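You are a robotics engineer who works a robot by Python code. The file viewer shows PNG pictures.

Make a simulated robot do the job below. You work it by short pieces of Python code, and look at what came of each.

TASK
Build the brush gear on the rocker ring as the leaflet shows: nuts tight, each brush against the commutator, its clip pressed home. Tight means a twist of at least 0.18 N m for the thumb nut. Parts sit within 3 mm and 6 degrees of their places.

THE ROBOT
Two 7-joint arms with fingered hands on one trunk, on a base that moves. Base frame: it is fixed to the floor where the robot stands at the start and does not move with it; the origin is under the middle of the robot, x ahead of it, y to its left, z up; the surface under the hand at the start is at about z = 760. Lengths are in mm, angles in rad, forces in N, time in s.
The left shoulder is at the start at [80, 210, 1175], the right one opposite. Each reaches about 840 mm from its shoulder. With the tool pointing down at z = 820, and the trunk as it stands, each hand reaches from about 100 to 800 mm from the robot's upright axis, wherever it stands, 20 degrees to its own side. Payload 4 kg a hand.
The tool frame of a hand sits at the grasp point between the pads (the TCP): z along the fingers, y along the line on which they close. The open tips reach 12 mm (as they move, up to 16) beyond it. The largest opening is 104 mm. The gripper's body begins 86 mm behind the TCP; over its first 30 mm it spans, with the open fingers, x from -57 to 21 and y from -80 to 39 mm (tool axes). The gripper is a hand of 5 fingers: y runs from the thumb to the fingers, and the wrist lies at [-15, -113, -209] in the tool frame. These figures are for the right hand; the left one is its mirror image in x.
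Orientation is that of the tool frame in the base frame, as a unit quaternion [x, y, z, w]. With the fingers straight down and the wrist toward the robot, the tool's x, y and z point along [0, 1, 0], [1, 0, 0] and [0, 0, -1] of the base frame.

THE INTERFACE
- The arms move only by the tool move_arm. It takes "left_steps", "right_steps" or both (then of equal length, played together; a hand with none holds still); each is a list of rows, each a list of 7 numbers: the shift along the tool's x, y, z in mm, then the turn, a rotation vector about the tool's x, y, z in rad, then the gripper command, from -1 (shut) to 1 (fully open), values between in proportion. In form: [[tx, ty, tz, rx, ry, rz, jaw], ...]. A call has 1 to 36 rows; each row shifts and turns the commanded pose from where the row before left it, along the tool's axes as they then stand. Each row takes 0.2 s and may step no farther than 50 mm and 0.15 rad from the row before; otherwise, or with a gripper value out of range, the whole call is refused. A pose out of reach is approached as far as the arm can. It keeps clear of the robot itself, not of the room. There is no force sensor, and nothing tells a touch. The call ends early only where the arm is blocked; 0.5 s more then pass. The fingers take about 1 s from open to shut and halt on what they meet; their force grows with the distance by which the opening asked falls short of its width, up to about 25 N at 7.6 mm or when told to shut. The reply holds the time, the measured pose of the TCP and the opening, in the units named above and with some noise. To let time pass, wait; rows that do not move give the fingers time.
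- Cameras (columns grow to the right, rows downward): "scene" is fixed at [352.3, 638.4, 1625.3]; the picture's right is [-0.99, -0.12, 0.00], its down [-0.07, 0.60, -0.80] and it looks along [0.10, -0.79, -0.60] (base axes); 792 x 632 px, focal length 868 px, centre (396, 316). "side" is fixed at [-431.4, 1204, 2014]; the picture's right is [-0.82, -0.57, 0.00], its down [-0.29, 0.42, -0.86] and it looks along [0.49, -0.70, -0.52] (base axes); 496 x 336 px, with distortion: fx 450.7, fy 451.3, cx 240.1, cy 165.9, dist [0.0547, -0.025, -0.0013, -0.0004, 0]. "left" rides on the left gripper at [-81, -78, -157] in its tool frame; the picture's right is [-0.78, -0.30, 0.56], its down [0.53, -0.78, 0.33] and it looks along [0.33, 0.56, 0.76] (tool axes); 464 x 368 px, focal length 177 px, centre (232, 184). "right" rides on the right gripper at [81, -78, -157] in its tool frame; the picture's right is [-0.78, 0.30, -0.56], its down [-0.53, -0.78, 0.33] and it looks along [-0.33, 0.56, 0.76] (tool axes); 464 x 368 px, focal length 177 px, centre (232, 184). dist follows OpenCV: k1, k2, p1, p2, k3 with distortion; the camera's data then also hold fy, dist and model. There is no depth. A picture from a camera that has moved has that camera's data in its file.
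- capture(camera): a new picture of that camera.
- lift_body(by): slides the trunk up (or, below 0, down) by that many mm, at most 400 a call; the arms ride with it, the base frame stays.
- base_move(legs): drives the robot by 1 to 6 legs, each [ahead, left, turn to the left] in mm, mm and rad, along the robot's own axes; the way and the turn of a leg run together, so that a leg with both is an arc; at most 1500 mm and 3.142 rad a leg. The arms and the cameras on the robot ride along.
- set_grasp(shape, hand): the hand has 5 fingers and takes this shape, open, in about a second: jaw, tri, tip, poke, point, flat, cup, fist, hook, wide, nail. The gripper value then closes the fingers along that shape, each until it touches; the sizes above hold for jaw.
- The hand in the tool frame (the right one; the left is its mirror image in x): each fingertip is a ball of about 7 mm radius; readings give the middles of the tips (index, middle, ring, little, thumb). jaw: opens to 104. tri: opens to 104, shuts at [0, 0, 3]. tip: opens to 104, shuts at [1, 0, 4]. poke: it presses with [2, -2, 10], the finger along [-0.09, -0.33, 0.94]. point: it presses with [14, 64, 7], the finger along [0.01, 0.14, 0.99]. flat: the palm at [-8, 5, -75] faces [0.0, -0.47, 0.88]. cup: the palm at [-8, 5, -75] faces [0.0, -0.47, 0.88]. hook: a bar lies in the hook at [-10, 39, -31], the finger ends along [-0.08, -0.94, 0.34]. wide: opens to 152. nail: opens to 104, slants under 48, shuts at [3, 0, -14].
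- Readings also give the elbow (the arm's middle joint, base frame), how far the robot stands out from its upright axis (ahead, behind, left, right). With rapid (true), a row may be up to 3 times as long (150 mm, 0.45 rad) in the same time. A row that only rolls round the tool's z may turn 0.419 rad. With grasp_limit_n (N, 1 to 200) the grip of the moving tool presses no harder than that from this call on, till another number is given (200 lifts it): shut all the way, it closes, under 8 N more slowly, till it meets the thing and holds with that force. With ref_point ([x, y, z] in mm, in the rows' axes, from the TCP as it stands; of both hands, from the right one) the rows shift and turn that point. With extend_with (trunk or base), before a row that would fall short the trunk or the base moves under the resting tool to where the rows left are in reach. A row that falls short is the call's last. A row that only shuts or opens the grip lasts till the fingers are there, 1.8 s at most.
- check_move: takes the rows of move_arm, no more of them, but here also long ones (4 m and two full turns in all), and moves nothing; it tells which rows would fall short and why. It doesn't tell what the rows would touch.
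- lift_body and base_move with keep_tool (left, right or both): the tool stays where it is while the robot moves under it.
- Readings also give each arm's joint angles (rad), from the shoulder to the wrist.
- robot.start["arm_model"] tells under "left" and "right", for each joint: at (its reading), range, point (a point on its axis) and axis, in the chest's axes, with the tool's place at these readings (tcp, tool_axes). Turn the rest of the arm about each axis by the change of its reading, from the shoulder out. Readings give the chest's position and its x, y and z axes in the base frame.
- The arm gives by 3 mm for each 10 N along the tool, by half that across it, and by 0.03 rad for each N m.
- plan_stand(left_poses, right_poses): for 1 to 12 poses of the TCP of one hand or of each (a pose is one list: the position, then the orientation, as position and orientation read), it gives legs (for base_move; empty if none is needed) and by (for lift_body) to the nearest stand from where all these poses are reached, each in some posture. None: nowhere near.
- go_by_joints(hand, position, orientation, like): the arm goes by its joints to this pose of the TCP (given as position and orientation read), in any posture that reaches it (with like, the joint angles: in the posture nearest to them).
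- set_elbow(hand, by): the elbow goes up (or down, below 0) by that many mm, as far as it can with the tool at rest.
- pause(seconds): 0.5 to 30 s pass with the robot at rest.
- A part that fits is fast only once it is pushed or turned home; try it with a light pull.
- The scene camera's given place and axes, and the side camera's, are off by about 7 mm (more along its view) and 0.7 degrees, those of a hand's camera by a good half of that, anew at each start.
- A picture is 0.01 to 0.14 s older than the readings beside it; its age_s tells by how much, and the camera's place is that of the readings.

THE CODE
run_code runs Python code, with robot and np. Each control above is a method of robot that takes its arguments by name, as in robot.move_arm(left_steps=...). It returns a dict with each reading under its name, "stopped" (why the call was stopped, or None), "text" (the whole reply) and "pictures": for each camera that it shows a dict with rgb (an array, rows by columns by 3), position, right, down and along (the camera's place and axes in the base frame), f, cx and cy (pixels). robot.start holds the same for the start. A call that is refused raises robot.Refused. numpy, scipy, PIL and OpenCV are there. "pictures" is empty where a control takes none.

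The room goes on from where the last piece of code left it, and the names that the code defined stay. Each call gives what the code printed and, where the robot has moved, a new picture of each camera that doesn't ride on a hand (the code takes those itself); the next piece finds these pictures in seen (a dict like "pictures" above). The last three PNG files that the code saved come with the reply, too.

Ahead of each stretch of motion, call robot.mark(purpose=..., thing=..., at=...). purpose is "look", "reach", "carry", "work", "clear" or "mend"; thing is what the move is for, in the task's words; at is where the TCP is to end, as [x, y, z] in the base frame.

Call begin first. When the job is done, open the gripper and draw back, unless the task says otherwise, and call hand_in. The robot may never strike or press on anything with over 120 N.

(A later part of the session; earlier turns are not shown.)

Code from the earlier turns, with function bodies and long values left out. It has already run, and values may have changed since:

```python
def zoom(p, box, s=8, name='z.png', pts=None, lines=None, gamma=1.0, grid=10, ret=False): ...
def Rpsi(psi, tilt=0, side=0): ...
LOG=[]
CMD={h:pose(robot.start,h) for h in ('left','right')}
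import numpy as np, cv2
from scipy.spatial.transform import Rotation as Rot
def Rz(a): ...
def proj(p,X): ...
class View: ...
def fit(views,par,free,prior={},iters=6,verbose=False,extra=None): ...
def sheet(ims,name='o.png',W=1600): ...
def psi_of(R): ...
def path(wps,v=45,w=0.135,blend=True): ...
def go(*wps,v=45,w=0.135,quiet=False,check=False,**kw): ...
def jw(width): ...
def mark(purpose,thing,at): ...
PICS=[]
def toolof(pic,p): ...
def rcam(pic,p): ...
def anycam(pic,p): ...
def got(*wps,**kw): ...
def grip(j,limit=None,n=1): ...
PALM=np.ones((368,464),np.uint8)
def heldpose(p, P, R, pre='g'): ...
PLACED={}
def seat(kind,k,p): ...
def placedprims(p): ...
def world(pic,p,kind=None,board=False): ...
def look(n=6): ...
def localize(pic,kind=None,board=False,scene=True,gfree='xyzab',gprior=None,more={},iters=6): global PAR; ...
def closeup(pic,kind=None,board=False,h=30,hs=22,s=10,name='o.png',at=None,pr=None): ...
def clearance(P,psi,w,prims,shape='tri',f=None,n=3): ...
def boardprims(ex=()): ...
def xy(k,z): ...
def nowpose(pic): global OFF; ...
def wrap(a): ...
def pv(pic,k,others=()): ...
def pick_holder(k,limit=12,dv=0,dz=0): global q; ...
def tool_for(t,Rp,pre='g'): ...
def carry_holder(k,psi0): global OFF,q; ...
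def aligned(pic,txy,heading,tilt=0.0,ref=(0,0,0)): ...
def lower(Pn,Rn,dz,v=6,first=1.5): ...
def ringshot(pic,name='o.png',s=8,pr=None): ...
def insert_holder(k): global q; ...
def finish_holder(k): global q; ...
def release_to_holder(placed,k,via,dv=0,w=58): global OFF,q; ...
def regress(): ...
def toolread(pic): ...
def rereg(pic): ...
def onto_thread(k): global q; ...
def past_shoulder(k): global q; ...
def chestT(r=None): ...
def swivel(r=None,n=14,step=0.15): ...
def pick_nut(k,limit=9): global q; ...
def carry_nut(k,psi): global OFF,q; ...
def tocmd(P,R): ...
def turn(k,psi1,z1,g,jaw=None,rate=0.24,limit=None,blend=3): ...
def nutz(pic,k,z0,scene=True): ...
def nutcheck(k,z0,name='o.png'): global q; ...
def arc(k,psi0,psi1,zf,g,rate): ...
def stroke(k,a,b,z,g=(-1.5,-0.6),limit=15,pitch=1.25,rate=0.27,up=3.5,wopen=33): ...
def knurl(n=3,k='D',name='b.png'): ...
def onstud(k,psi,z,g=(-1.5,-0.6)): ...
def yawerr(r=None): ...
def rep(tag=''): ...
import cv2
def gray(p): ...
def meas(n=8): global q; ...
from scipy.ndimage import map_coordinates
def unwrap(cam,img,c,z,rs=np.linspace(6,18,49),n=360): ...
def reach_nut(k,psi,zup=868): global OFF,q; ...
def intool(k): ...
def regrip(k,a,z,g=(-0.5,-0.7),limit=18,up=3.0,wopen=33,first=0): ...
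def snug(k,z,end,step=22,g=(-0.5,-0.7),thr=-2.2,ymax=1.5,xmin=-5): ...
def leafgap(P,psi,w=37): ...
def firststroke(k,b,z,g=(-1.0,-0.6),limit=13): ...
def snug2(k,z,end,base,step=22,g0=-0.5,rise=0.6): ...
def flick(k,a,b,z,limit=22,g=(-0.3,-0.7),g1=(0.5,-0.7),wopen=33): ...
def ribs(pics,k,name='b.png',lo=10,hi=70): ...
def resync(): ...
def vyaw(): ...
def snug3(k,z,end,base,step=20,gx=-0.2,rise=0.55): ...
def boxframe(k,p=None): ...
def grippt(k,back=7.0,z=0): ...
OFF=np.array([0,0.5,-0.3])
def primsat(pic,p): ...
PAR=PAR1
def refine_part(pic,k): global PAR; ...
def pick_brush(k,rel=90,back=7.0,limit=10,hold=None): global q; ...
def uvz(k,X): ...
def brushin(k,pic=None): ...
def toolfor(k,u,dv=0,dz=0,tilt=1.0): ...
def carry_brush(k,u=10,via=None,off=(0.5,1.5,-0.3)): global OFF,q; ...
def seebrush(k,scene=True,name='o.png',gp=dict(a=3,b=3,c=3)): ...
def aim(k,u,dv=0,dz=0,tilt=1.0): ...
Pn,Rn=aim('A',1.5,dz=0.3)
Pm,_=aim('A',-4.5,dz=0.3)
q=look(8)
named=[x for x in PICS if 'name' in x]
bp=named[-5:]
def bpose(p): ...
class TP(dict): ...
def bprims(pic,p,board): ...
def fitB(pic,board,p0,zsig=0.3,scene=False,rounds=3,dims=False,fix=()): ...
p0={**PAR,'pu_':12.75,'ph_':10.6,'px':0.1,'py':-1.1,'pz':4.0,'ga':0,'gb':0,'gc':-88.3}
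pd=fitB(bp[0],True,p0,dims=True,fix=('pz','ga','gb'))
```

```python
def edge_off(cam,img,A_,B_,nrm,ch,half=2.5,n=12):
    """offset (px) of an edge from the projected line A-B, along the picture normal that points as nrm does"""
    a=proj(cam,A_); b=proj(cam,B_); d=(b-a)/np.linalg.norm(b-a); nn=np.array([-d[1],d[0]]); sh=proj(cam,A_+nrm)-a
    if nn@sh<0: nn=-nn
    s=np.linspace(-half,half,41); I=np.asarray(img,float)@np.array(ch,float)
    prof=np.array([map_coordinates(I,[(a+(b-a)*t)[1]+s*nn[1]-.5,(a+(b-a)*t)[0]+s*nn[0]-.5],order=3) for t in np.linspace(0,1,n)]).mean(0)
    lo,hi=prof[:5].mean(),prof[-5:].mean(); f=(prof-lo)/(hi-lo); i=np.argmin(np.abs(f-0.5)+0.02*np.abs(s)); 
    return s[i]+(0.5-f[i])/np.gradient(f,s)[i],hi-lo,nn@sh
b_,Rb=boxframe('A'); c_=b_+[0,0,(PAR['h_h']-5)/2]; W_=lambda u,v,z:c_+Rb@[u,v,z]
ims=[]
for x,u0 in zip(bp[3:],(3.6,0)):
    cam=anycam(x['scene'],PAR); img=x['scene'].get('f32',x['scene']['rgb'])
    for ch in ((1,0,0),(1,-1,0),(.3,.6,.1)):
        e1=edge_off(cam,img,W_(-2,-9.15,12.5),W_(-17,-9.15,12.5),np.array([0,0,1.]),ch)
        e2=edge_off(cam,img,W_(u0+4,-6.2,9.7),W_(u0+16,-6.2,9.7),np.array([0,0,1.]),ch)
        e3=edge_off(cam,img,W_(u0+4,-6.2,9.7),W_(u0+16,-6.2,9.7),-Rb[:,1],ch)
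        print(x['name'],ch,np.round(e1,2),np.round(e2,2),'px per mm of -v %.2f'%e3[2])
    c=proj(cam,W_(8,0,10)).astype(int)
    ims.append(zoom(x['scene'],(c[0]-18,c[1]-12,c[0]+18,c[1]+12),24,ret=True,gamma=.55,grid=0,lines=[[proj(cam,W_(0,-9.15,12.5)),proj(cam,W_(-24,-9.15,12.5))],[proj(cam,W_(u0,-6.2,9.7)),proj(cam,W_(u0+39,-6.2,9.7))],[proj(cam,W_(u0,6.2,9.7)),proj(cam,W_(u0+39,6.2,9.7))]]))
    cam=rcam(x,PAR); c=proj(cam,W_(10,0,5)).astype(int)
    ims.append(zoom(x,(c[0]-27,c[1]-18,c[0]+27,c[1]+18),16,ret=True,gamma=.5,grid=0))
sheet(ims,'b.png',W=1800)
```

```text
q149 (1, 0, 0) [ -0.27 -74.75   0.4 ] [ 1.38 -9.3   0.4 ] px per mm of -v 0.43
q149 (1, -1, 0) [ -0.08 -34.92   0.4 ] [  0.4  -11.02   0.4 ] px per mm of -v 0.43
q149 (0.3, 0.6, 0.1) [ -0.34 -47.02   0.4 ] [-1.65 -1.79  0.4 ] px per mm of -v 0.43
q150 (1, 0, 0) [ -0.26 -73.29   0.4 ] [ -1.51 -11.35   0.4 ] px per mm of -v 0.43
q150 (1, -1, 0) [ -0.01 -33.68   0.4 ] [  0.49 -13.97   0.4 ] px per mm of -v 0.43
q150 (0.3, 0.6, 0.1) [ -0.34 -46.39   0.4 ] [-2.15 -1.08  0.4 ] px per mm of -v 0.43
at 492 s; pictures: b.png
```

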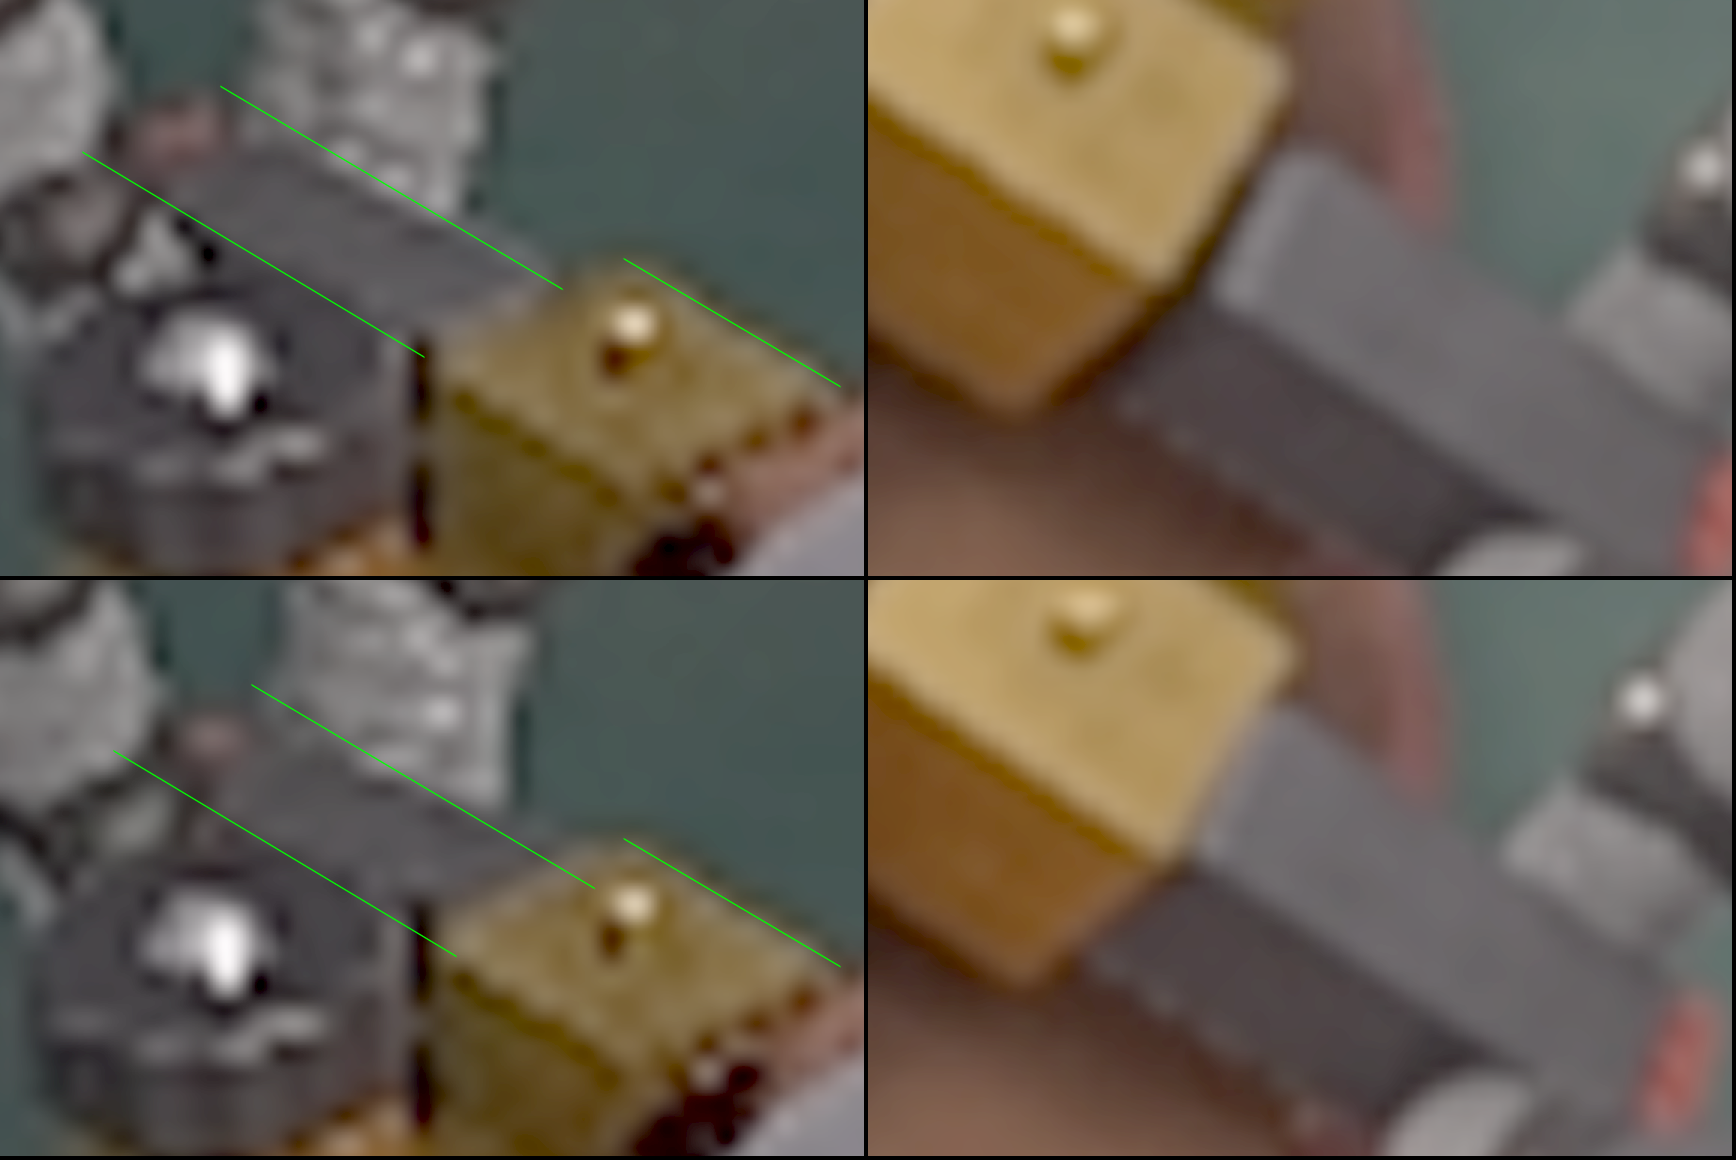

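```python
import matplotlib; matplotlib.use('Agg'); import matplotlib.pyplot as plt
```

```text
Traceback (most recent call last):
  File "code133", line 2, in <module>
    import matplotlib; matplotlib.use('Agg'); import matplotlib.pyplot as plt
    ^^^^^^^^^^^^^^^^^
ModuleNotFoundError: No module named 'matplotlib'
at 492 s; pictures: none, as the robot has not moved
```

```python
def rect(pic,p,face='top',s=16):
    cam=rcam(pic,p); t,Rp=heldpose(bpose(dict(p)),*toolof(pic,p))
    us=np.arange(-30,26,1/s)
    if face=='top': ws=np.arange(-20,10,1/s); X=np.stack(np.broadcast_arrays(us[None],-ws[:,None]-10,19.4),-1)
    else: ws=np.arange(-4,24,1/s); X=np.stack(np.broadcast_arrays(us[None],-6.2,19.4-ws[:,None]),-1)
    uv_=proj(cam,(X@Rp.T+t).reshape(-1,3)).reshape(X.shape[:2]+(2,))
    return cv2.remap(np.asarray(pic.get('f32',pic['rgb']),np.float32),(uv_[...,0]-.5).astype(np.float32),(uv_[...,1]-.5).astype(np.float32),cv2.INTER_CUBIC)
ims=[]
for x,gc,px in zip(bp[:4],(-88.2,-86.5,-92.5,-92.5),(.3,.1,1.4,1.4)):
    p_={**p0,'ga':0,'gb':2.5 if x is not bp[0] else 0,'gc':gc,'px':px,'py':-0.8}
    for face in ('top','side'):
        a=rect(x,p_,face); a=np.ascontiguousarray((255*np.clip(a/150,0,1)**.6).astype(np.uint8))
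        for u_ in (-19.75,16.8,19.75): cv2.line(a,(int((u_+30)*16),0),(int((u_+30)*16),a.shape[0]),(0,255,0),1)
        for w_ in ((3.8,16.2) if face=='top' else (4,23.4)): cv2.line(a,(0,int(w_*16)),(a.shape[1],int(w_*16)),(0,255,0),1)
        ims.append(a[:450])
sheet(ims,'b.png',W=1850)
```

```text
at 492 s; pictures: b.png
```

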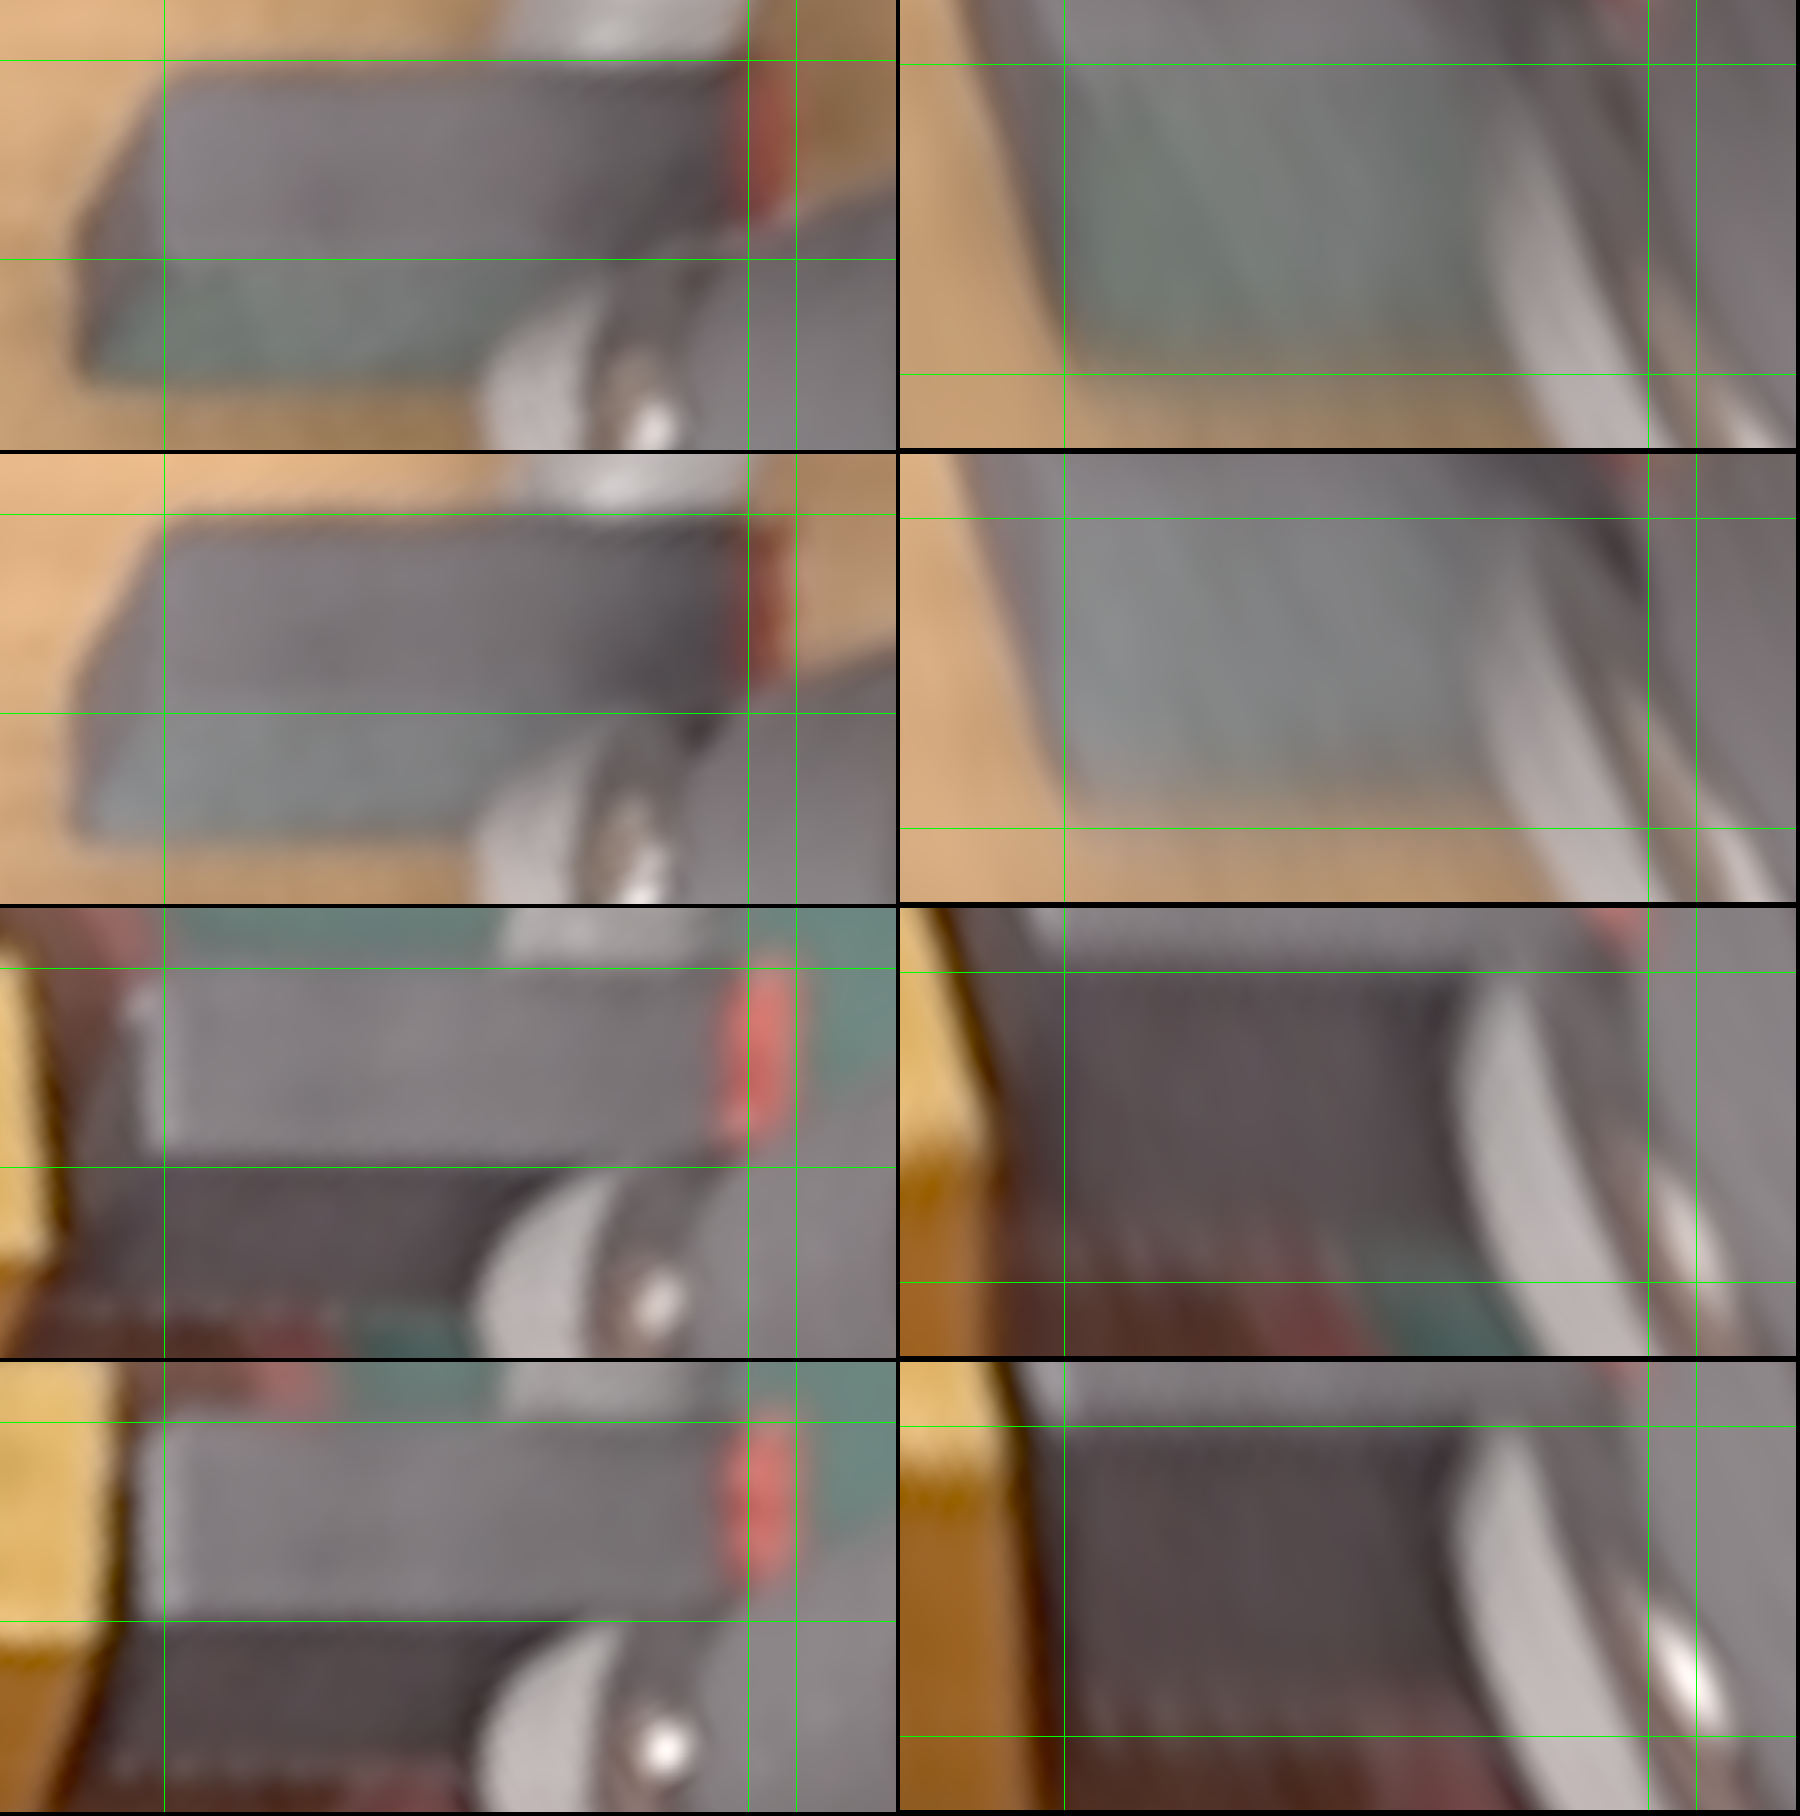

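```python
def fitheld(k,ga,pz=4.0,gb=None,show=True,name='o.png'):
    global PAR
    P,R=localize(q,'B',gfree='')
    p=fitB(q,False,{**PAR,'ga':ga,'pz':pz,**({} if gb is None else {'gb':gb})},fix=('pz','ga')+(() if gb is None else ('gb',)),rounds=2); PAR=bpose(p); out=brushin(k)
    if show: closeup(q,'B',at=boxframe(k)[0]+[0,0,10]+boxframe(k)[1][:,0]*10,h=38,hs=24,name=name)
    return out
PAR.update(pu_=12.75,ph_=10.6,px=0.,py=-.6,pz=4.,gc=-92.5,gb=3)
fitheld('A',-1.5,show=False)
mark('mend','brush',toolfor('A',2)[0])
# unloaded offset of the tool, from the picture before the touch
off0=toolof(bp[3],PAR)[0]-bp[3]['cmd'][0]; dR0=toolof(bp[3],PAR)[1]@bp[3]['cmd'][1].T
PAR_=dict(PAR); PAR=bpose({**PAR,'px':PAR['px']+0.7,'gb':3.0}); Pt,Rt=toolfor('A',2.2); 
print(Pt-off0-CMD['right'][0],np.degrees(Rot.from_matrix(dR0.T@Rt@CMD['right'][1].T).as_rotvec()))
go((CMD['right'][0]+Rb[:,0]*4.5,CMD['right'][1],None,5),(Pt-off0,dR0.T@Rt,None,3),w=0.045)
q=look(10); print(q['reading']['right_fingertips']); fitheld('A',-1.5)
x=q; cam=anycam(x['scene'],PAR); c=proj(cam,W_(8,0,10)).astype(int); u0=2
sheet([zoom(x['scene'],(c[0]-18,c[1]-12,c[0]+18,c[1]+12),24,ret=True,gamma=.55,grid=0,lines=[[proj(cam,W_(0,-9.15,12.5)),proj(cam,W_(-24,-9.15,12.5))],[proj(cam,W_(u0,-6.2,9.7)),proj(cam,W_(u0+39,-6.2,9.7))],[proj(cam,W_(u0,6.2,9.7)),proj(cam,W_(u0+39,6.2,9.7))]])],'b.png')
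print(edge_off(cam,x['scene'].get('f32',x['scene']['rgb']),W_(u0+4,-6.2,9.7),W_(u0+16,-6.2,9.7),np.array([0,0,1.]),(1,-1,0)))
```

```text
tool [ 761.2  -585.37  824.86] -reading [ 1.2   0.63 -1.04] -cmd [ 3.36 -0.93 -0.61] rot-cmd [-0.24 -0.29 -0.2 ]
held in tool [12.02 -0.54 14.33] [ -4.38   3.   -92.5 ] world [ 750.14 -578.15  811.61] up [ 0.29 -0.59] u-heading -34.5
q150 {'px': -0.41, 'py': -0.5, 'gb': 2.53, 'gc': -93.87} sd {'gb': 0.91} [7.1]
nose [-0.09 -0.42  1.17] tail [39.32  0.51 -1.23] roll, nose-down pitch, yaw [ 0.58 -3.49  1.35]
[ 3.89 -3.45  0.48] [-2.22 -2.98 -1.49]
t=493.4 P=[ 762.5 -587.1  825.4] psi=56.7 w=3.4 err=[ 0.77  0.78 -0.55] rot=[ 0.17  0.23 -0.02]
[[1.2, 10.0, 4.8], [-9.0, -3.2, -57.5], [-24.9, -3.8, -64.9], [-37.1, -5.6, -71.2], [1.6, -12.0, 2.8]]
tool [ 762.09 -586.84  825.85] -reading [-0.41  0.26  0.45] -cmd [ 0.36  1.04 -0.1 ] rot-cmd [ 0.2   0.21 -0.03]
held in tool [12.73 -0.2  14.96] [ -1.5    3.   -93.87] world [ 751.38 -579.08  811.33] up [ 0.23 -0.36] u-heading -37.1
q151 {'px': 0.71, 'py': -0.42, 'gb': 1.93, 'gc': -92.02} sd {'gb': 0.73} [5.3]
nose [ 0.59 -1.34  0.48] tail [40.07 -0.05  0.18] roll, nose-down pitch, yaw [ 1.23 -0.43  1.87]
(np.float64(0.3763901247700612), np.float64(-9.985891042833622), np.float64(0.4008309160346787))
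at 493 s; pictures: scene, side, o.png, b.png
```

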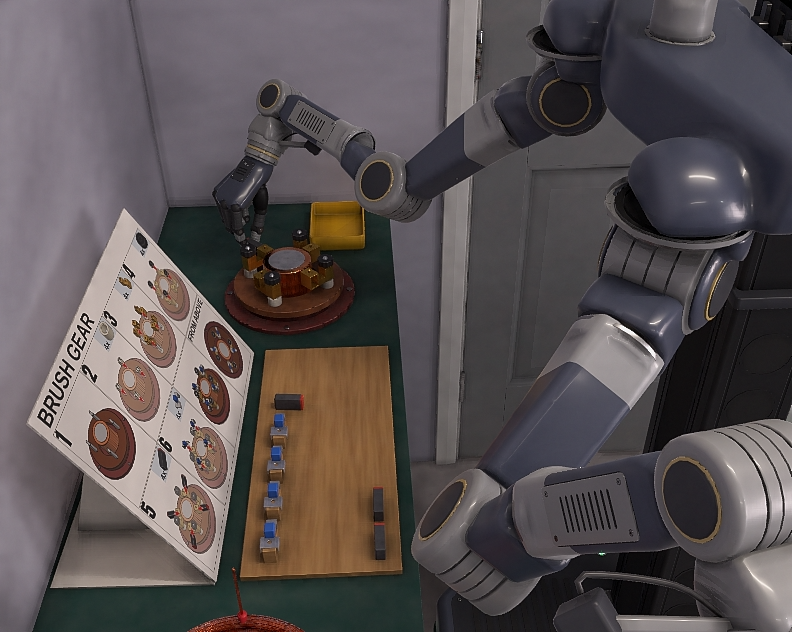

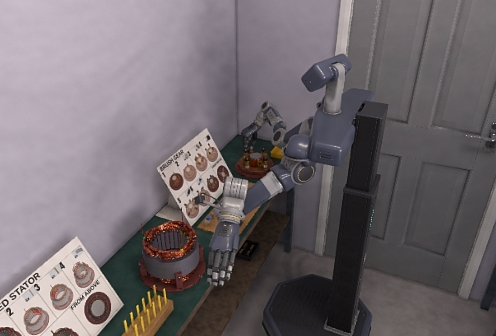

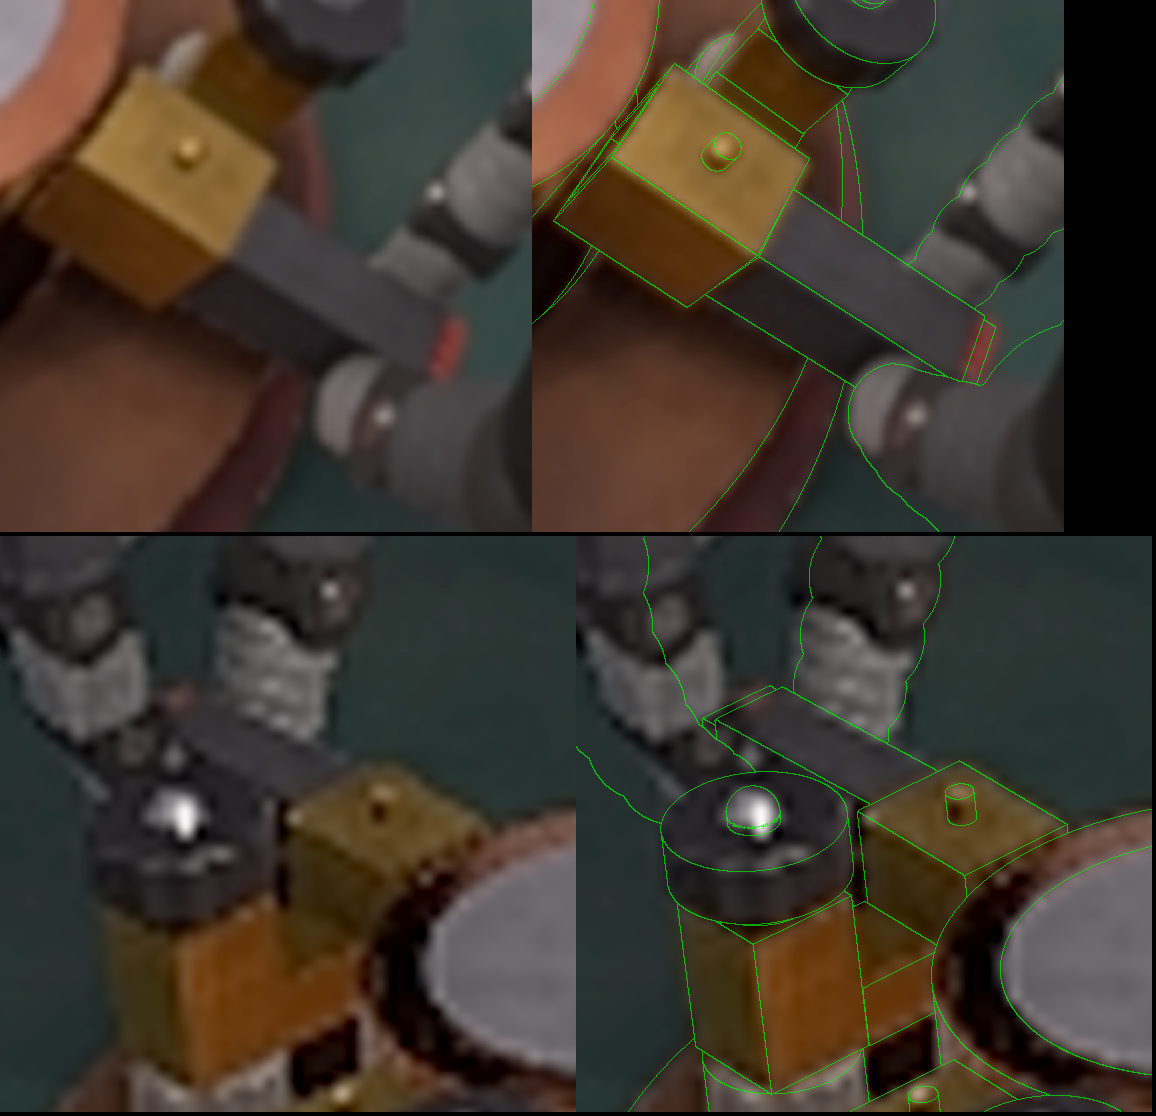

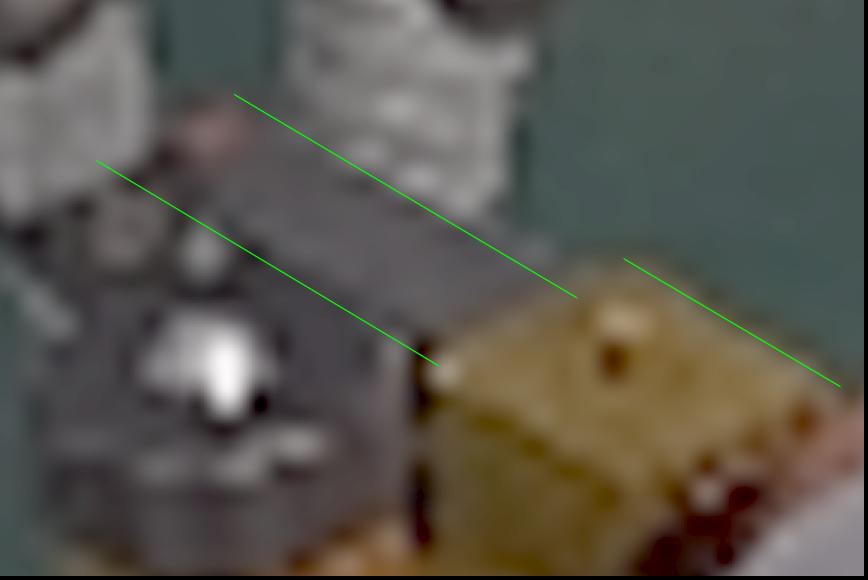

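```python
PAR=bpose({**PAR,'gb':2.5})
Pn,Rn=aim('A',1.0,dz=0.0); Pm,_=aim('A',-4.0,dz=0.0); print(Rb.T@(Pn-CMD['right'][0]),np.degrees(Rot.from_matrix(Rn@CMD['right'][1].T).as_rotvec()))
mark('carry','brush',toolfor('A',-17)[0])
go((Pn,Rn,None,1),(Pm,Rn,None,2.5),w=0.035)
q=look(8); print(q['reading']['right_fingertips']); fitheld('A',-1.5)
```

```text
[ 0.4   0.32 -0.23] [-0.78  0.06 -1.87]
t=494.6 P=[ 756.5 -584.2  825.8] psi=54.8 w=3.4 err=[-1.75  0.65  0.09] rot=[-0.24  0.23 -0.07]
[[1.2, 10.0, 4.8], [-9.0, -3.2, -57.5], [-24.9, -3.8, -64.9], [-37.1, -5.6, -71.2], [1.6, -12.0, 2.8]]
tool [ 758.32 -583.55  825.64] -reading [ 1.82  0.65 -0.16] -cmd [ 0.07  1.3  -0.08] rot-cmd [-0.17  0.1  -0.05]
held in tool [13.17 -0.44 14.94] [ -1.5    2.5  -92.02] world [ 747.38 -575.67  810.97] up [-0.1   0.38] u-heading -37.2
q152 {'px': 0.72, 'py': -0.46, 'gb': 2.72, 'gc': -91.27} sd {'gb': 1.01} [4.9]
nose [-4.37 -0.45 -0.16] tail [35.12  0.05  0.05] roll, nose-down pitch, yaw [-0.47  0.31  0.74]
at 495 s; pictures: scene, side, o.png
```

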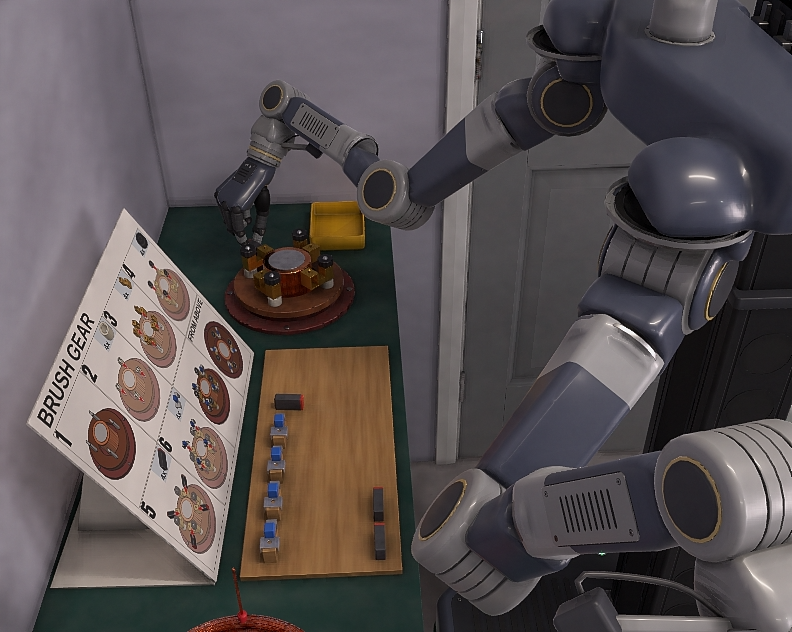

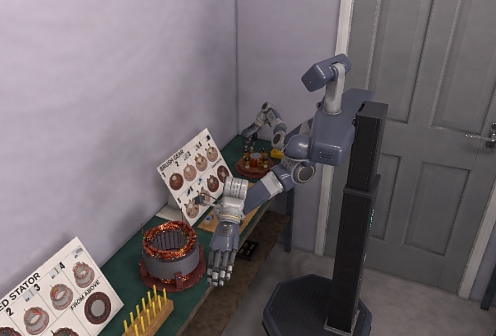

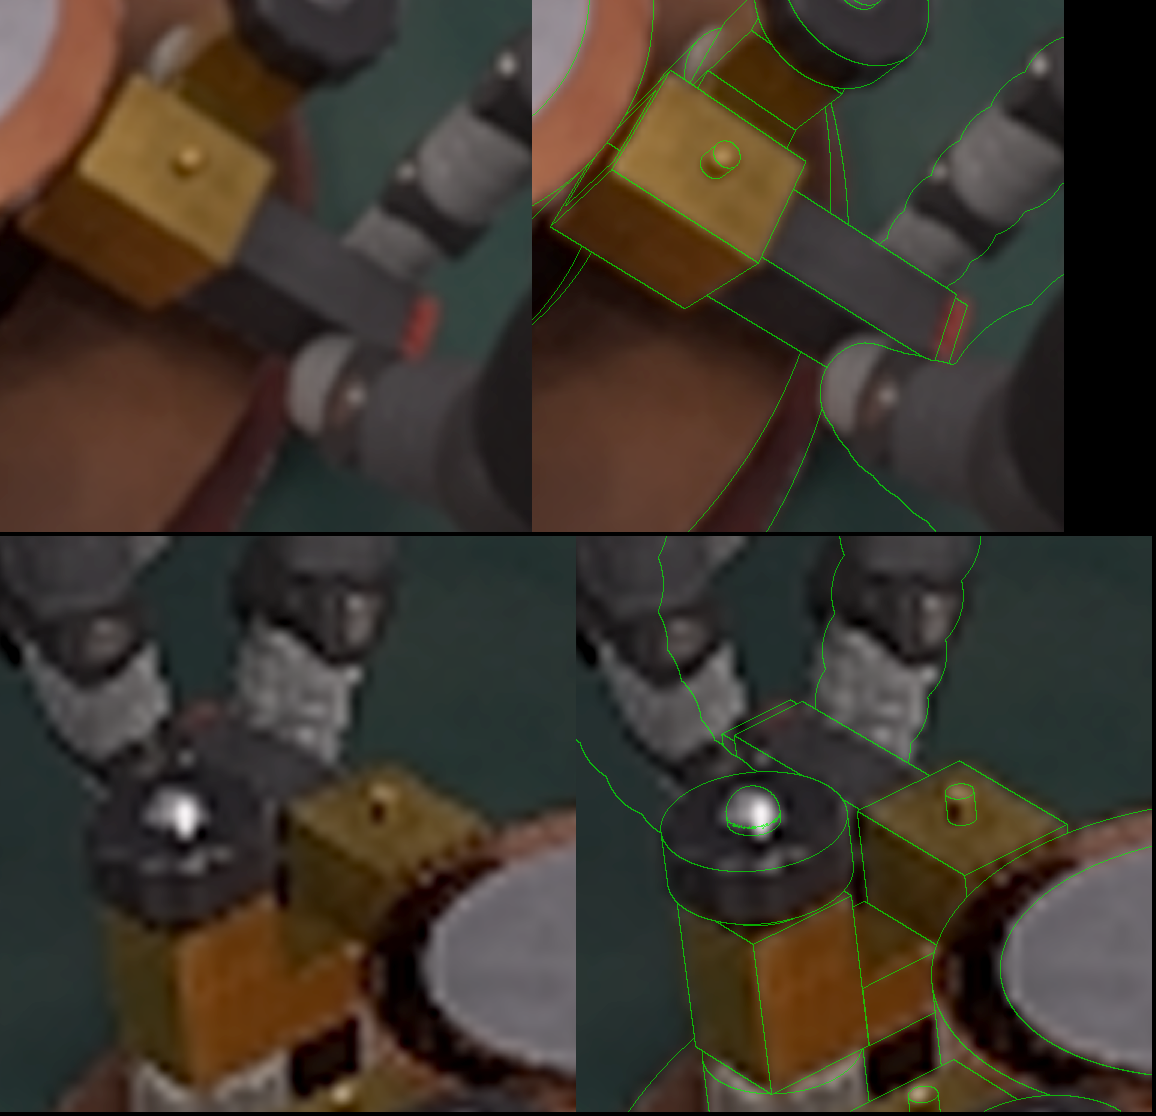

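```python
f=np.array(q['reading']['right_fingertips']); obst=[x for x in placedprims(PAR)]
for u_ in (-14,-16,-18,-20,-22,-24,-26):
    Pt,Rt=toolfor('A',u_); fo=f.copy(); fo[0][1]+=5; fo[4][1]-=5
    print(u_,clearance(Pt,Rt,0,obst,'tip',f,n=2),clearance(Pt,Rt,0,obst,'tip',fo,n=2))
b_,Rb=boxframe('A'); print('mouth radius',np.linalg.norm(b_[:2]-[PAR['cx'],PAR['cy']]), Rb.T@(np.array([PAR['cx'],PAR['cy'],0])-b_))
```

```text
-14 [(5.4, 'onNAb'), (9.5, 'onHAsock')] [(4.8, 'onNAb'), (9.5, 'onHAsock')]
-16 [(3.5, 'onNAb'), (7.5, 'onHAsock')] [(2.8, 'onNAb'), (7.5, 'onHAsock')]
-18 [(1.7, 'onNAb'), (5.6, 'onHAsock')] [(0.8, 'onNAb'), (5.5, 'onHAsock')]
-20 [(-0.2, 'onNAb'), (3.6, 'onHAsock')] [(-1.2, 'onNAb'), (3.5, 'onHAsock')]
-22 [(-2.1, 'onNAb'), (1.7, 'onHAsock')] [(-3.2, 'onNAb'), (1.5, 'onHAsock')]
-24 [(-3.9, 'onNAb'), (-0.2, 'onHAsock')] [(-5.1, 'onNAb'), (-0.5, 'onHAsock')]
-26 [(-5.7, 'onNAb'), (-2.0, 'onHAsock')] [(-7.1, 'onNAb'), (-2.5, 'onHAsock')]
mouth radius 65.73918377101376 [ -65.7    -2.24 -810.69]
at 495 s; pictures: none, as the robot has not moved
```

```python
def boxc(k):
    b,R=boxframe(k); return b+[0,0,(PAR['h_h']-5)/2],R
def fit_placed(pic,k,kind='B',free='u',scene=True):
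    global PAR
    fr={kind+k+'d'+c_:(.3 if c_ in 'uvz' else .7) for c_ in free}
    V=[View(lambda p:(rcam(pic,p),world(pic,p)),PAR,.95,focus=['on'+kind+k],skip=['F'],mask=PALM)]
    if scene: V.append(View(lambda p:(anycam(pic['scene'],p),world(pic,p)),PAR,.55,focus=['on'+kind+k],skip=['F']))
    PAR,sd=fit(V,PAR,fr,{n_:(PAR[n_],1.5 if n_[-1]=='u' else .3 if n_[-1] in 'vz' else 1) for n_ in fr},iters=12); print({n_:round(float(PAR[n_]),2) for n_ in fr})
_seat0=seat if '_seat0' not in globals() else _seat0
def seat(kind,k,p):
    if kind in 'SHN': return _seat0(kind,k,p)
    t,R=_seat0('H',k,p); g=lambda c:(p['H'+k+'d'+c] if 'H'+k+'d'+c in p else 0)
    t=t+R@[g('u'),g('v'),g('z')]; R=R@Rz(g('a'))
    if kind=='B':
        m=t+R@[p['h_u1'],-p['sv'],0]; un=(R.T@(np.array([p['cx'],p['cy'],0])-m))[0]+p['rc']
        return m+R@[un+p['b_l']/2,0,p['h_h']/2-p['b_h']/2-0.3],R
    return t+R@[p['h_pu'],-p['sv'],p['h_h']],R
def push_in(k,side=1):
    """from the pinch at nose u=-17.5: let go, step behind the red end, push with the index"""
    c,R=boxc(k); P0,R0_=CMD['right']; U,Vv=R[:,0],R[:,1]
    tail=(R.T@(seat('B',k,PAR)[0]-c))[0]+PAR['b_l']/2; Pv=P0+OFF; u0=(R.T@(Pv-c))[0]
    mark('work','brush',c+U*(tail+6)+[0,0,4]); grip(jw(22))
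    Rv=Rpsi(psi_of(R0_)); at=lambda u,v:c+U*u+Vv*v+[0,0,4]-OFF
    jc=jw(4); vv=-9*side
    go((at(u0+15.5,0),Rv,None,8),(at(u0+16.5,vv),Rv,jc,5),(at(tail+9,vv),Rv,jc,5),(at(tail+3.6,vv),Rv,jc,3))
    print(LOG[-1]['right_fingertips'])
Pm,Rn=aim('A',-17.5); go((Pm,CMD['right'][1],None,5))
q=look(6); print(q['reading']['right_fingertips']); n_,e_,a_=fitheld('A',-1.5,name='b.png')
assert n_[0]<-15.5
nowpose(q); push_in('A')
PLACED[('B','A')]=1
for c_ in 'uvza': PAR['BAd'+c_]=0.
q=look(8); P,R=localize(q); fit_placed(q,'A')
c,Rb=boxc('A'); print('index in box frame',Rb.T@(P+R@q['reading']['right_fingertips'][0]-c),'lag along u',Rb[:,0]@(P-q['cmd'][0]-OFF))
closeup(q,at=c+Rb[:,0]*-4,h=38,hs=24)
```

```text
t=495.5 P=[ 747.5 -578.5  824.9] psi=54.8 w=3.8 err=[-0.31 -1.55 -0.8 ] rot=[-0.38  0.16 -0.07]
[[1.2, 10.0, 4.8], [-9.0, -3.2, -57.5], [-24.9, -3.8, -64.9], [-37.1, -5.6, -71.2], [1.6, -12.0, 2.8]]
tool [ 747.5  -576.51  825.25] -reading [0.   1.99 0.35] -cmd [-0.31  0.44 -0.45] rot-cmd [-0.24  0.03 -0.01]
held in tool [13.18 -0.69 14.93] [ -1.5    2.72 -91.27] world [ 736.41 -568.86  810.56] up [-0.04  0.63] u-heading -36.4
q153 {'px': 0.93, 'py': 0.14, 'gb': -0.77, 'gc': -93.04} sd {'gb': 1.81} [6.6]
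nose [-17.47   0.27  -0.47] tail [22.03 -0.44 -0.31] roll, nose-down pitch, yaw [ 3.01  0.23 -1.04]
t=497.0 P=[ 747.3 -579.   824.8] psi=54.8 w=22.2 err=[-0.51 -2.05 -0.9 ] rot=[-0.13  0.2  -0.07]
t=499.1 P=[ 744.9 -586.5  825.6] psi=54.6 w=7.0 err=[ 1.41 -2.31  0.44] rot=[-0.25 -0.04 -0.27]
[[0.9, 6.8, 3.6], [-8.3, -4.1, -52.9], [-24.8, -7.0, -60.8], [-36.2, -7.5, -66.9], [1.1, -3.4, 0.9]]
tool [ 745.06 -585.74  824.84] -reading [ 0.16  0.76 -0.76] -cmd [ 1.57 -1.55 -0.32] rot-cmd [-0.09 -0.08 -0.21]
{'BAdu': 0.28}
index in box frame [18.56 -2.68  0.52] lag along u 2.702363457329025
at 499 s; pictures: scene, side, b.png, o.png
```

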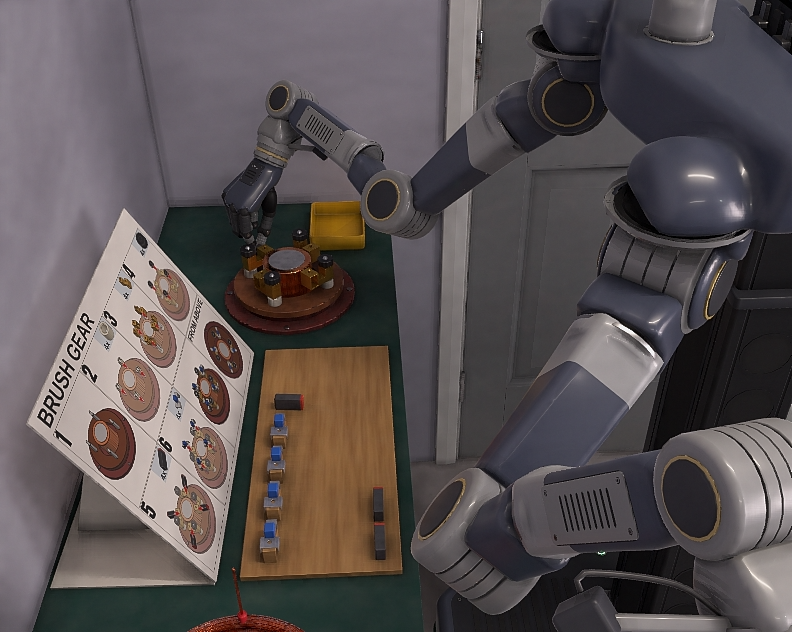

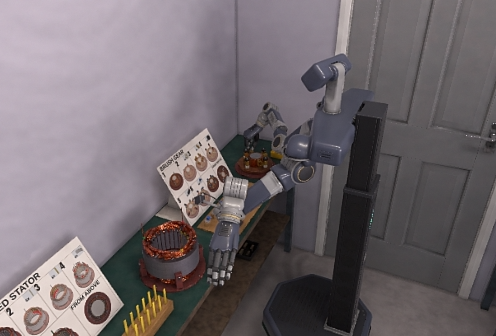

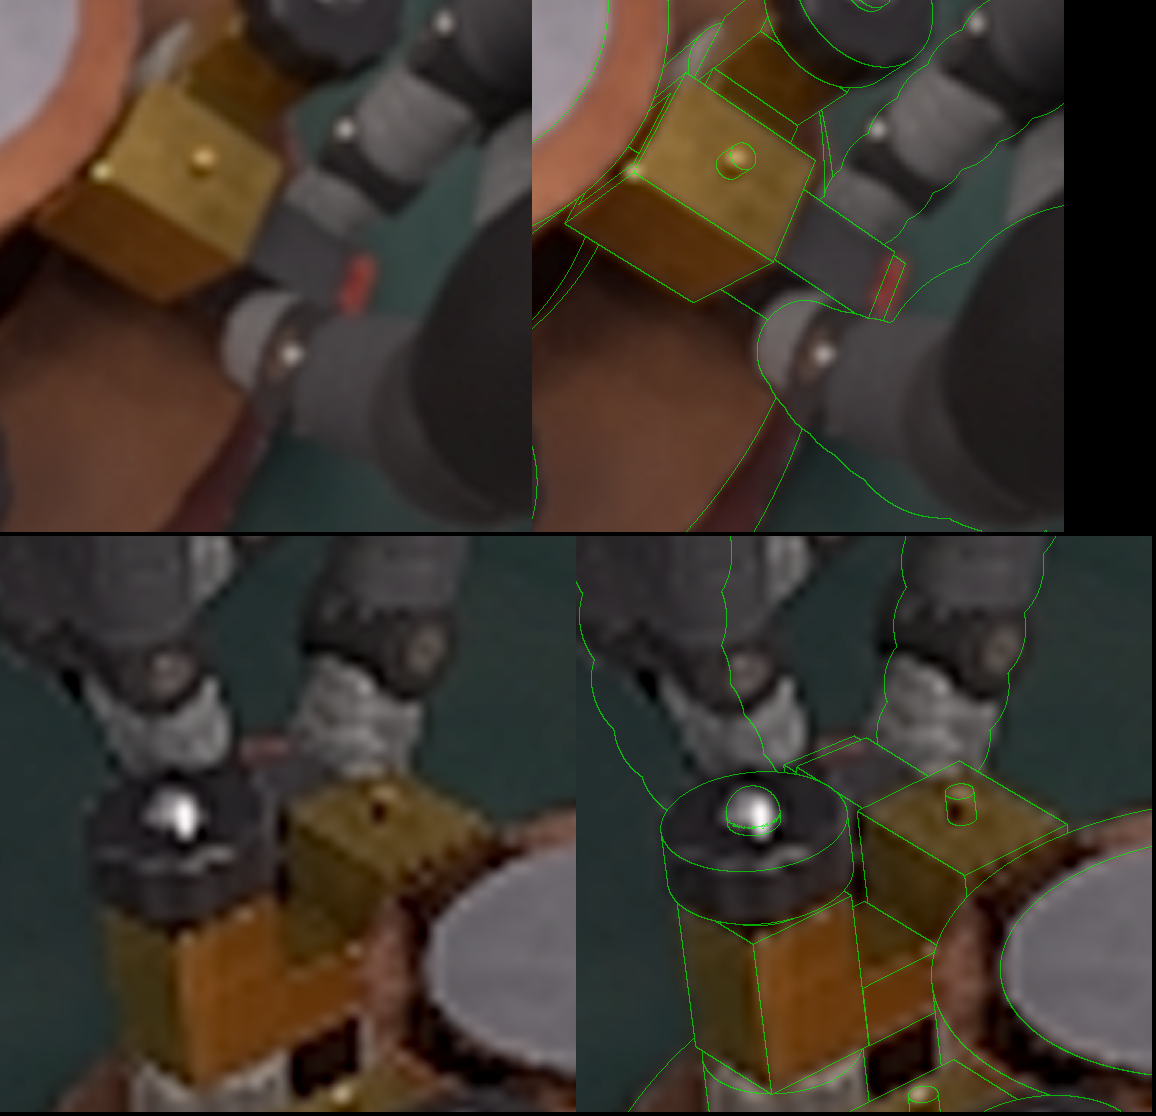

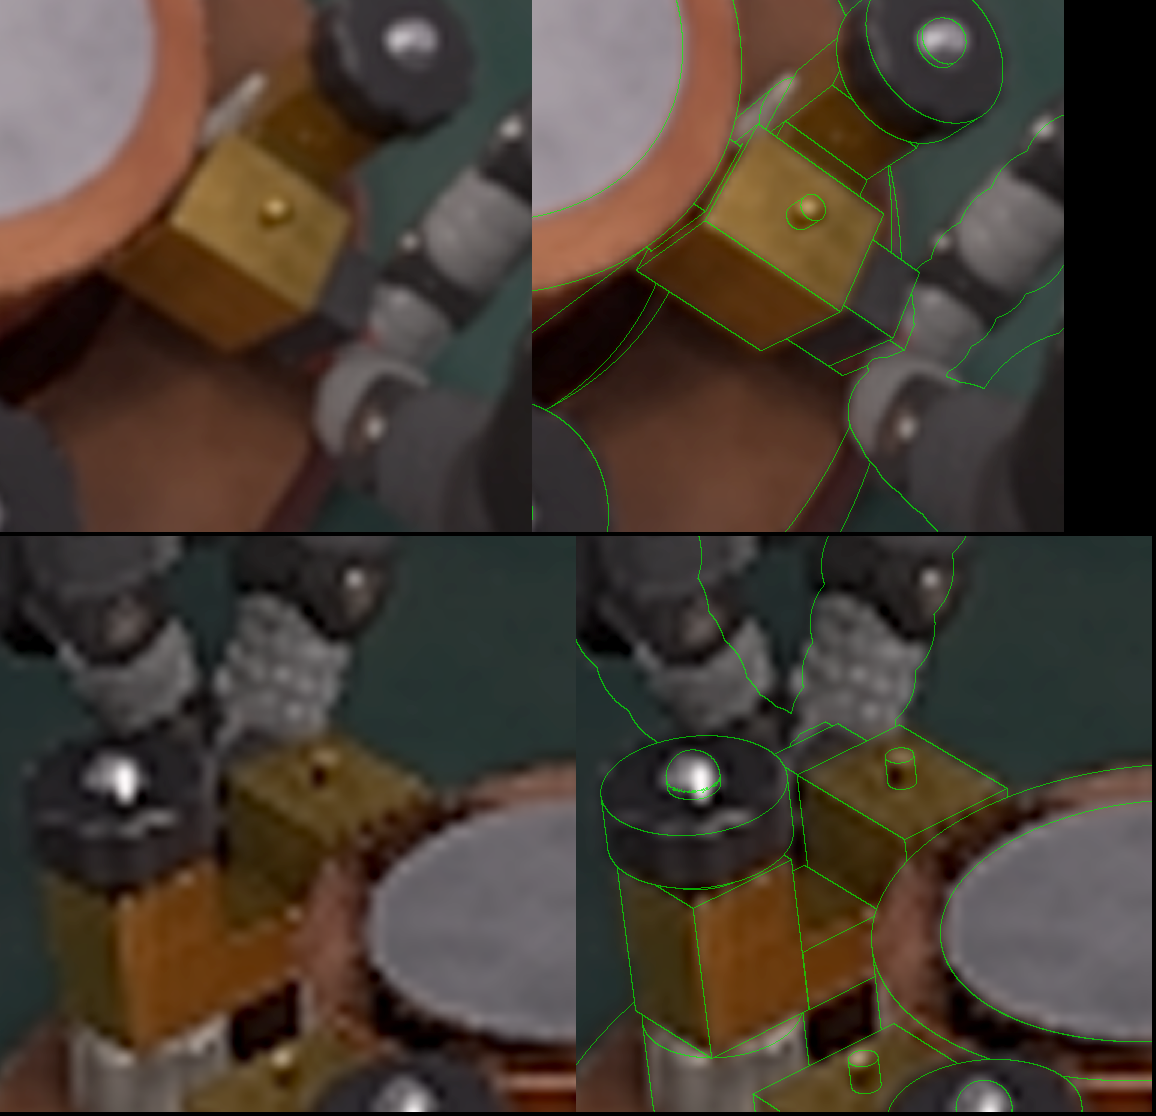

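```python
def reach_brush(k,frm,rel=90,via=None,off=(0,0,0.3),zt=802):
    global q,OFF
    P,R=nowpose(q); P=CMD['right'][0]+np.array([0.3,1,-0.3]); psi0=psi_of(CMD['right'][1]); psi=wrap(PAR[k+'_a']+rel); d=psi-psi0
    c,Rb=boxc(frm); T=grippt(k,z=zt); mark('reach','brush',grippt(k,z=785)); OFF=np.array(off,float)
    a=P+Rb[:,0]*8+[0,0,4]; b=a+Rb[:,0]*3; b[2]=868; m=np.array(via if via is not None else [*(b+T)[:2]/2,872],float)
    wps=[(a,psi0,None,6),(b,psi0+np.clip(d,-12,12),jw(25),24),(m,psi0+0.6*d,None,45),(T+[0,0,26],psi,None,45),(T,psi,None,13)]
    ps,js=path([(np.array(w[0])-OFF,)+tuple(w[1:]) for w in wps]); gaps=[min(leafgap(p_,R_,25)) for p_,R_ in ps]; print('leaflet gap',min(gaps))
    print('clearance at grasp',clearance(grippt(k,z=785),psi,25,boardprims([k]),'tip',np.array([[.5,19.5,4]]*4+[[0,-20.5,3]]),n=2))
    assert min(gaps)>8
    r=got(*wps,check=True); print(r['right_joint angles'])
    q=look(8); return localize(q,board=True)
reach_brush('B4','A',rel=-90,via=(690,-420,875))
closeup(q,board=True,at=xy('B4',780),h=40,hs=28)
```

```text
leaflet gap 49.8
clearance at grasp [(6.4, 'K4st'), (6.6, 'K4tl')]
t=502.4 P=[ 605.4 -251.5  801.5] psi=94.2 w=23.4 err=[-0.12 -2.23 -0.2 ] rot=[-0.23  0.11 -0.05]
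[-0.295, 0.447, 0.281, 1.473, 0.531, -1.78, -1.295]
tool [ 605.63 -250.82  802.98] -reading [0.23 0.68 1.48] -cmd [ 0.11 -1.55  1.28] rot-cmd [-0.2   0.05 -0.13]
at 502 s; pictures: scene, side, o.png
```

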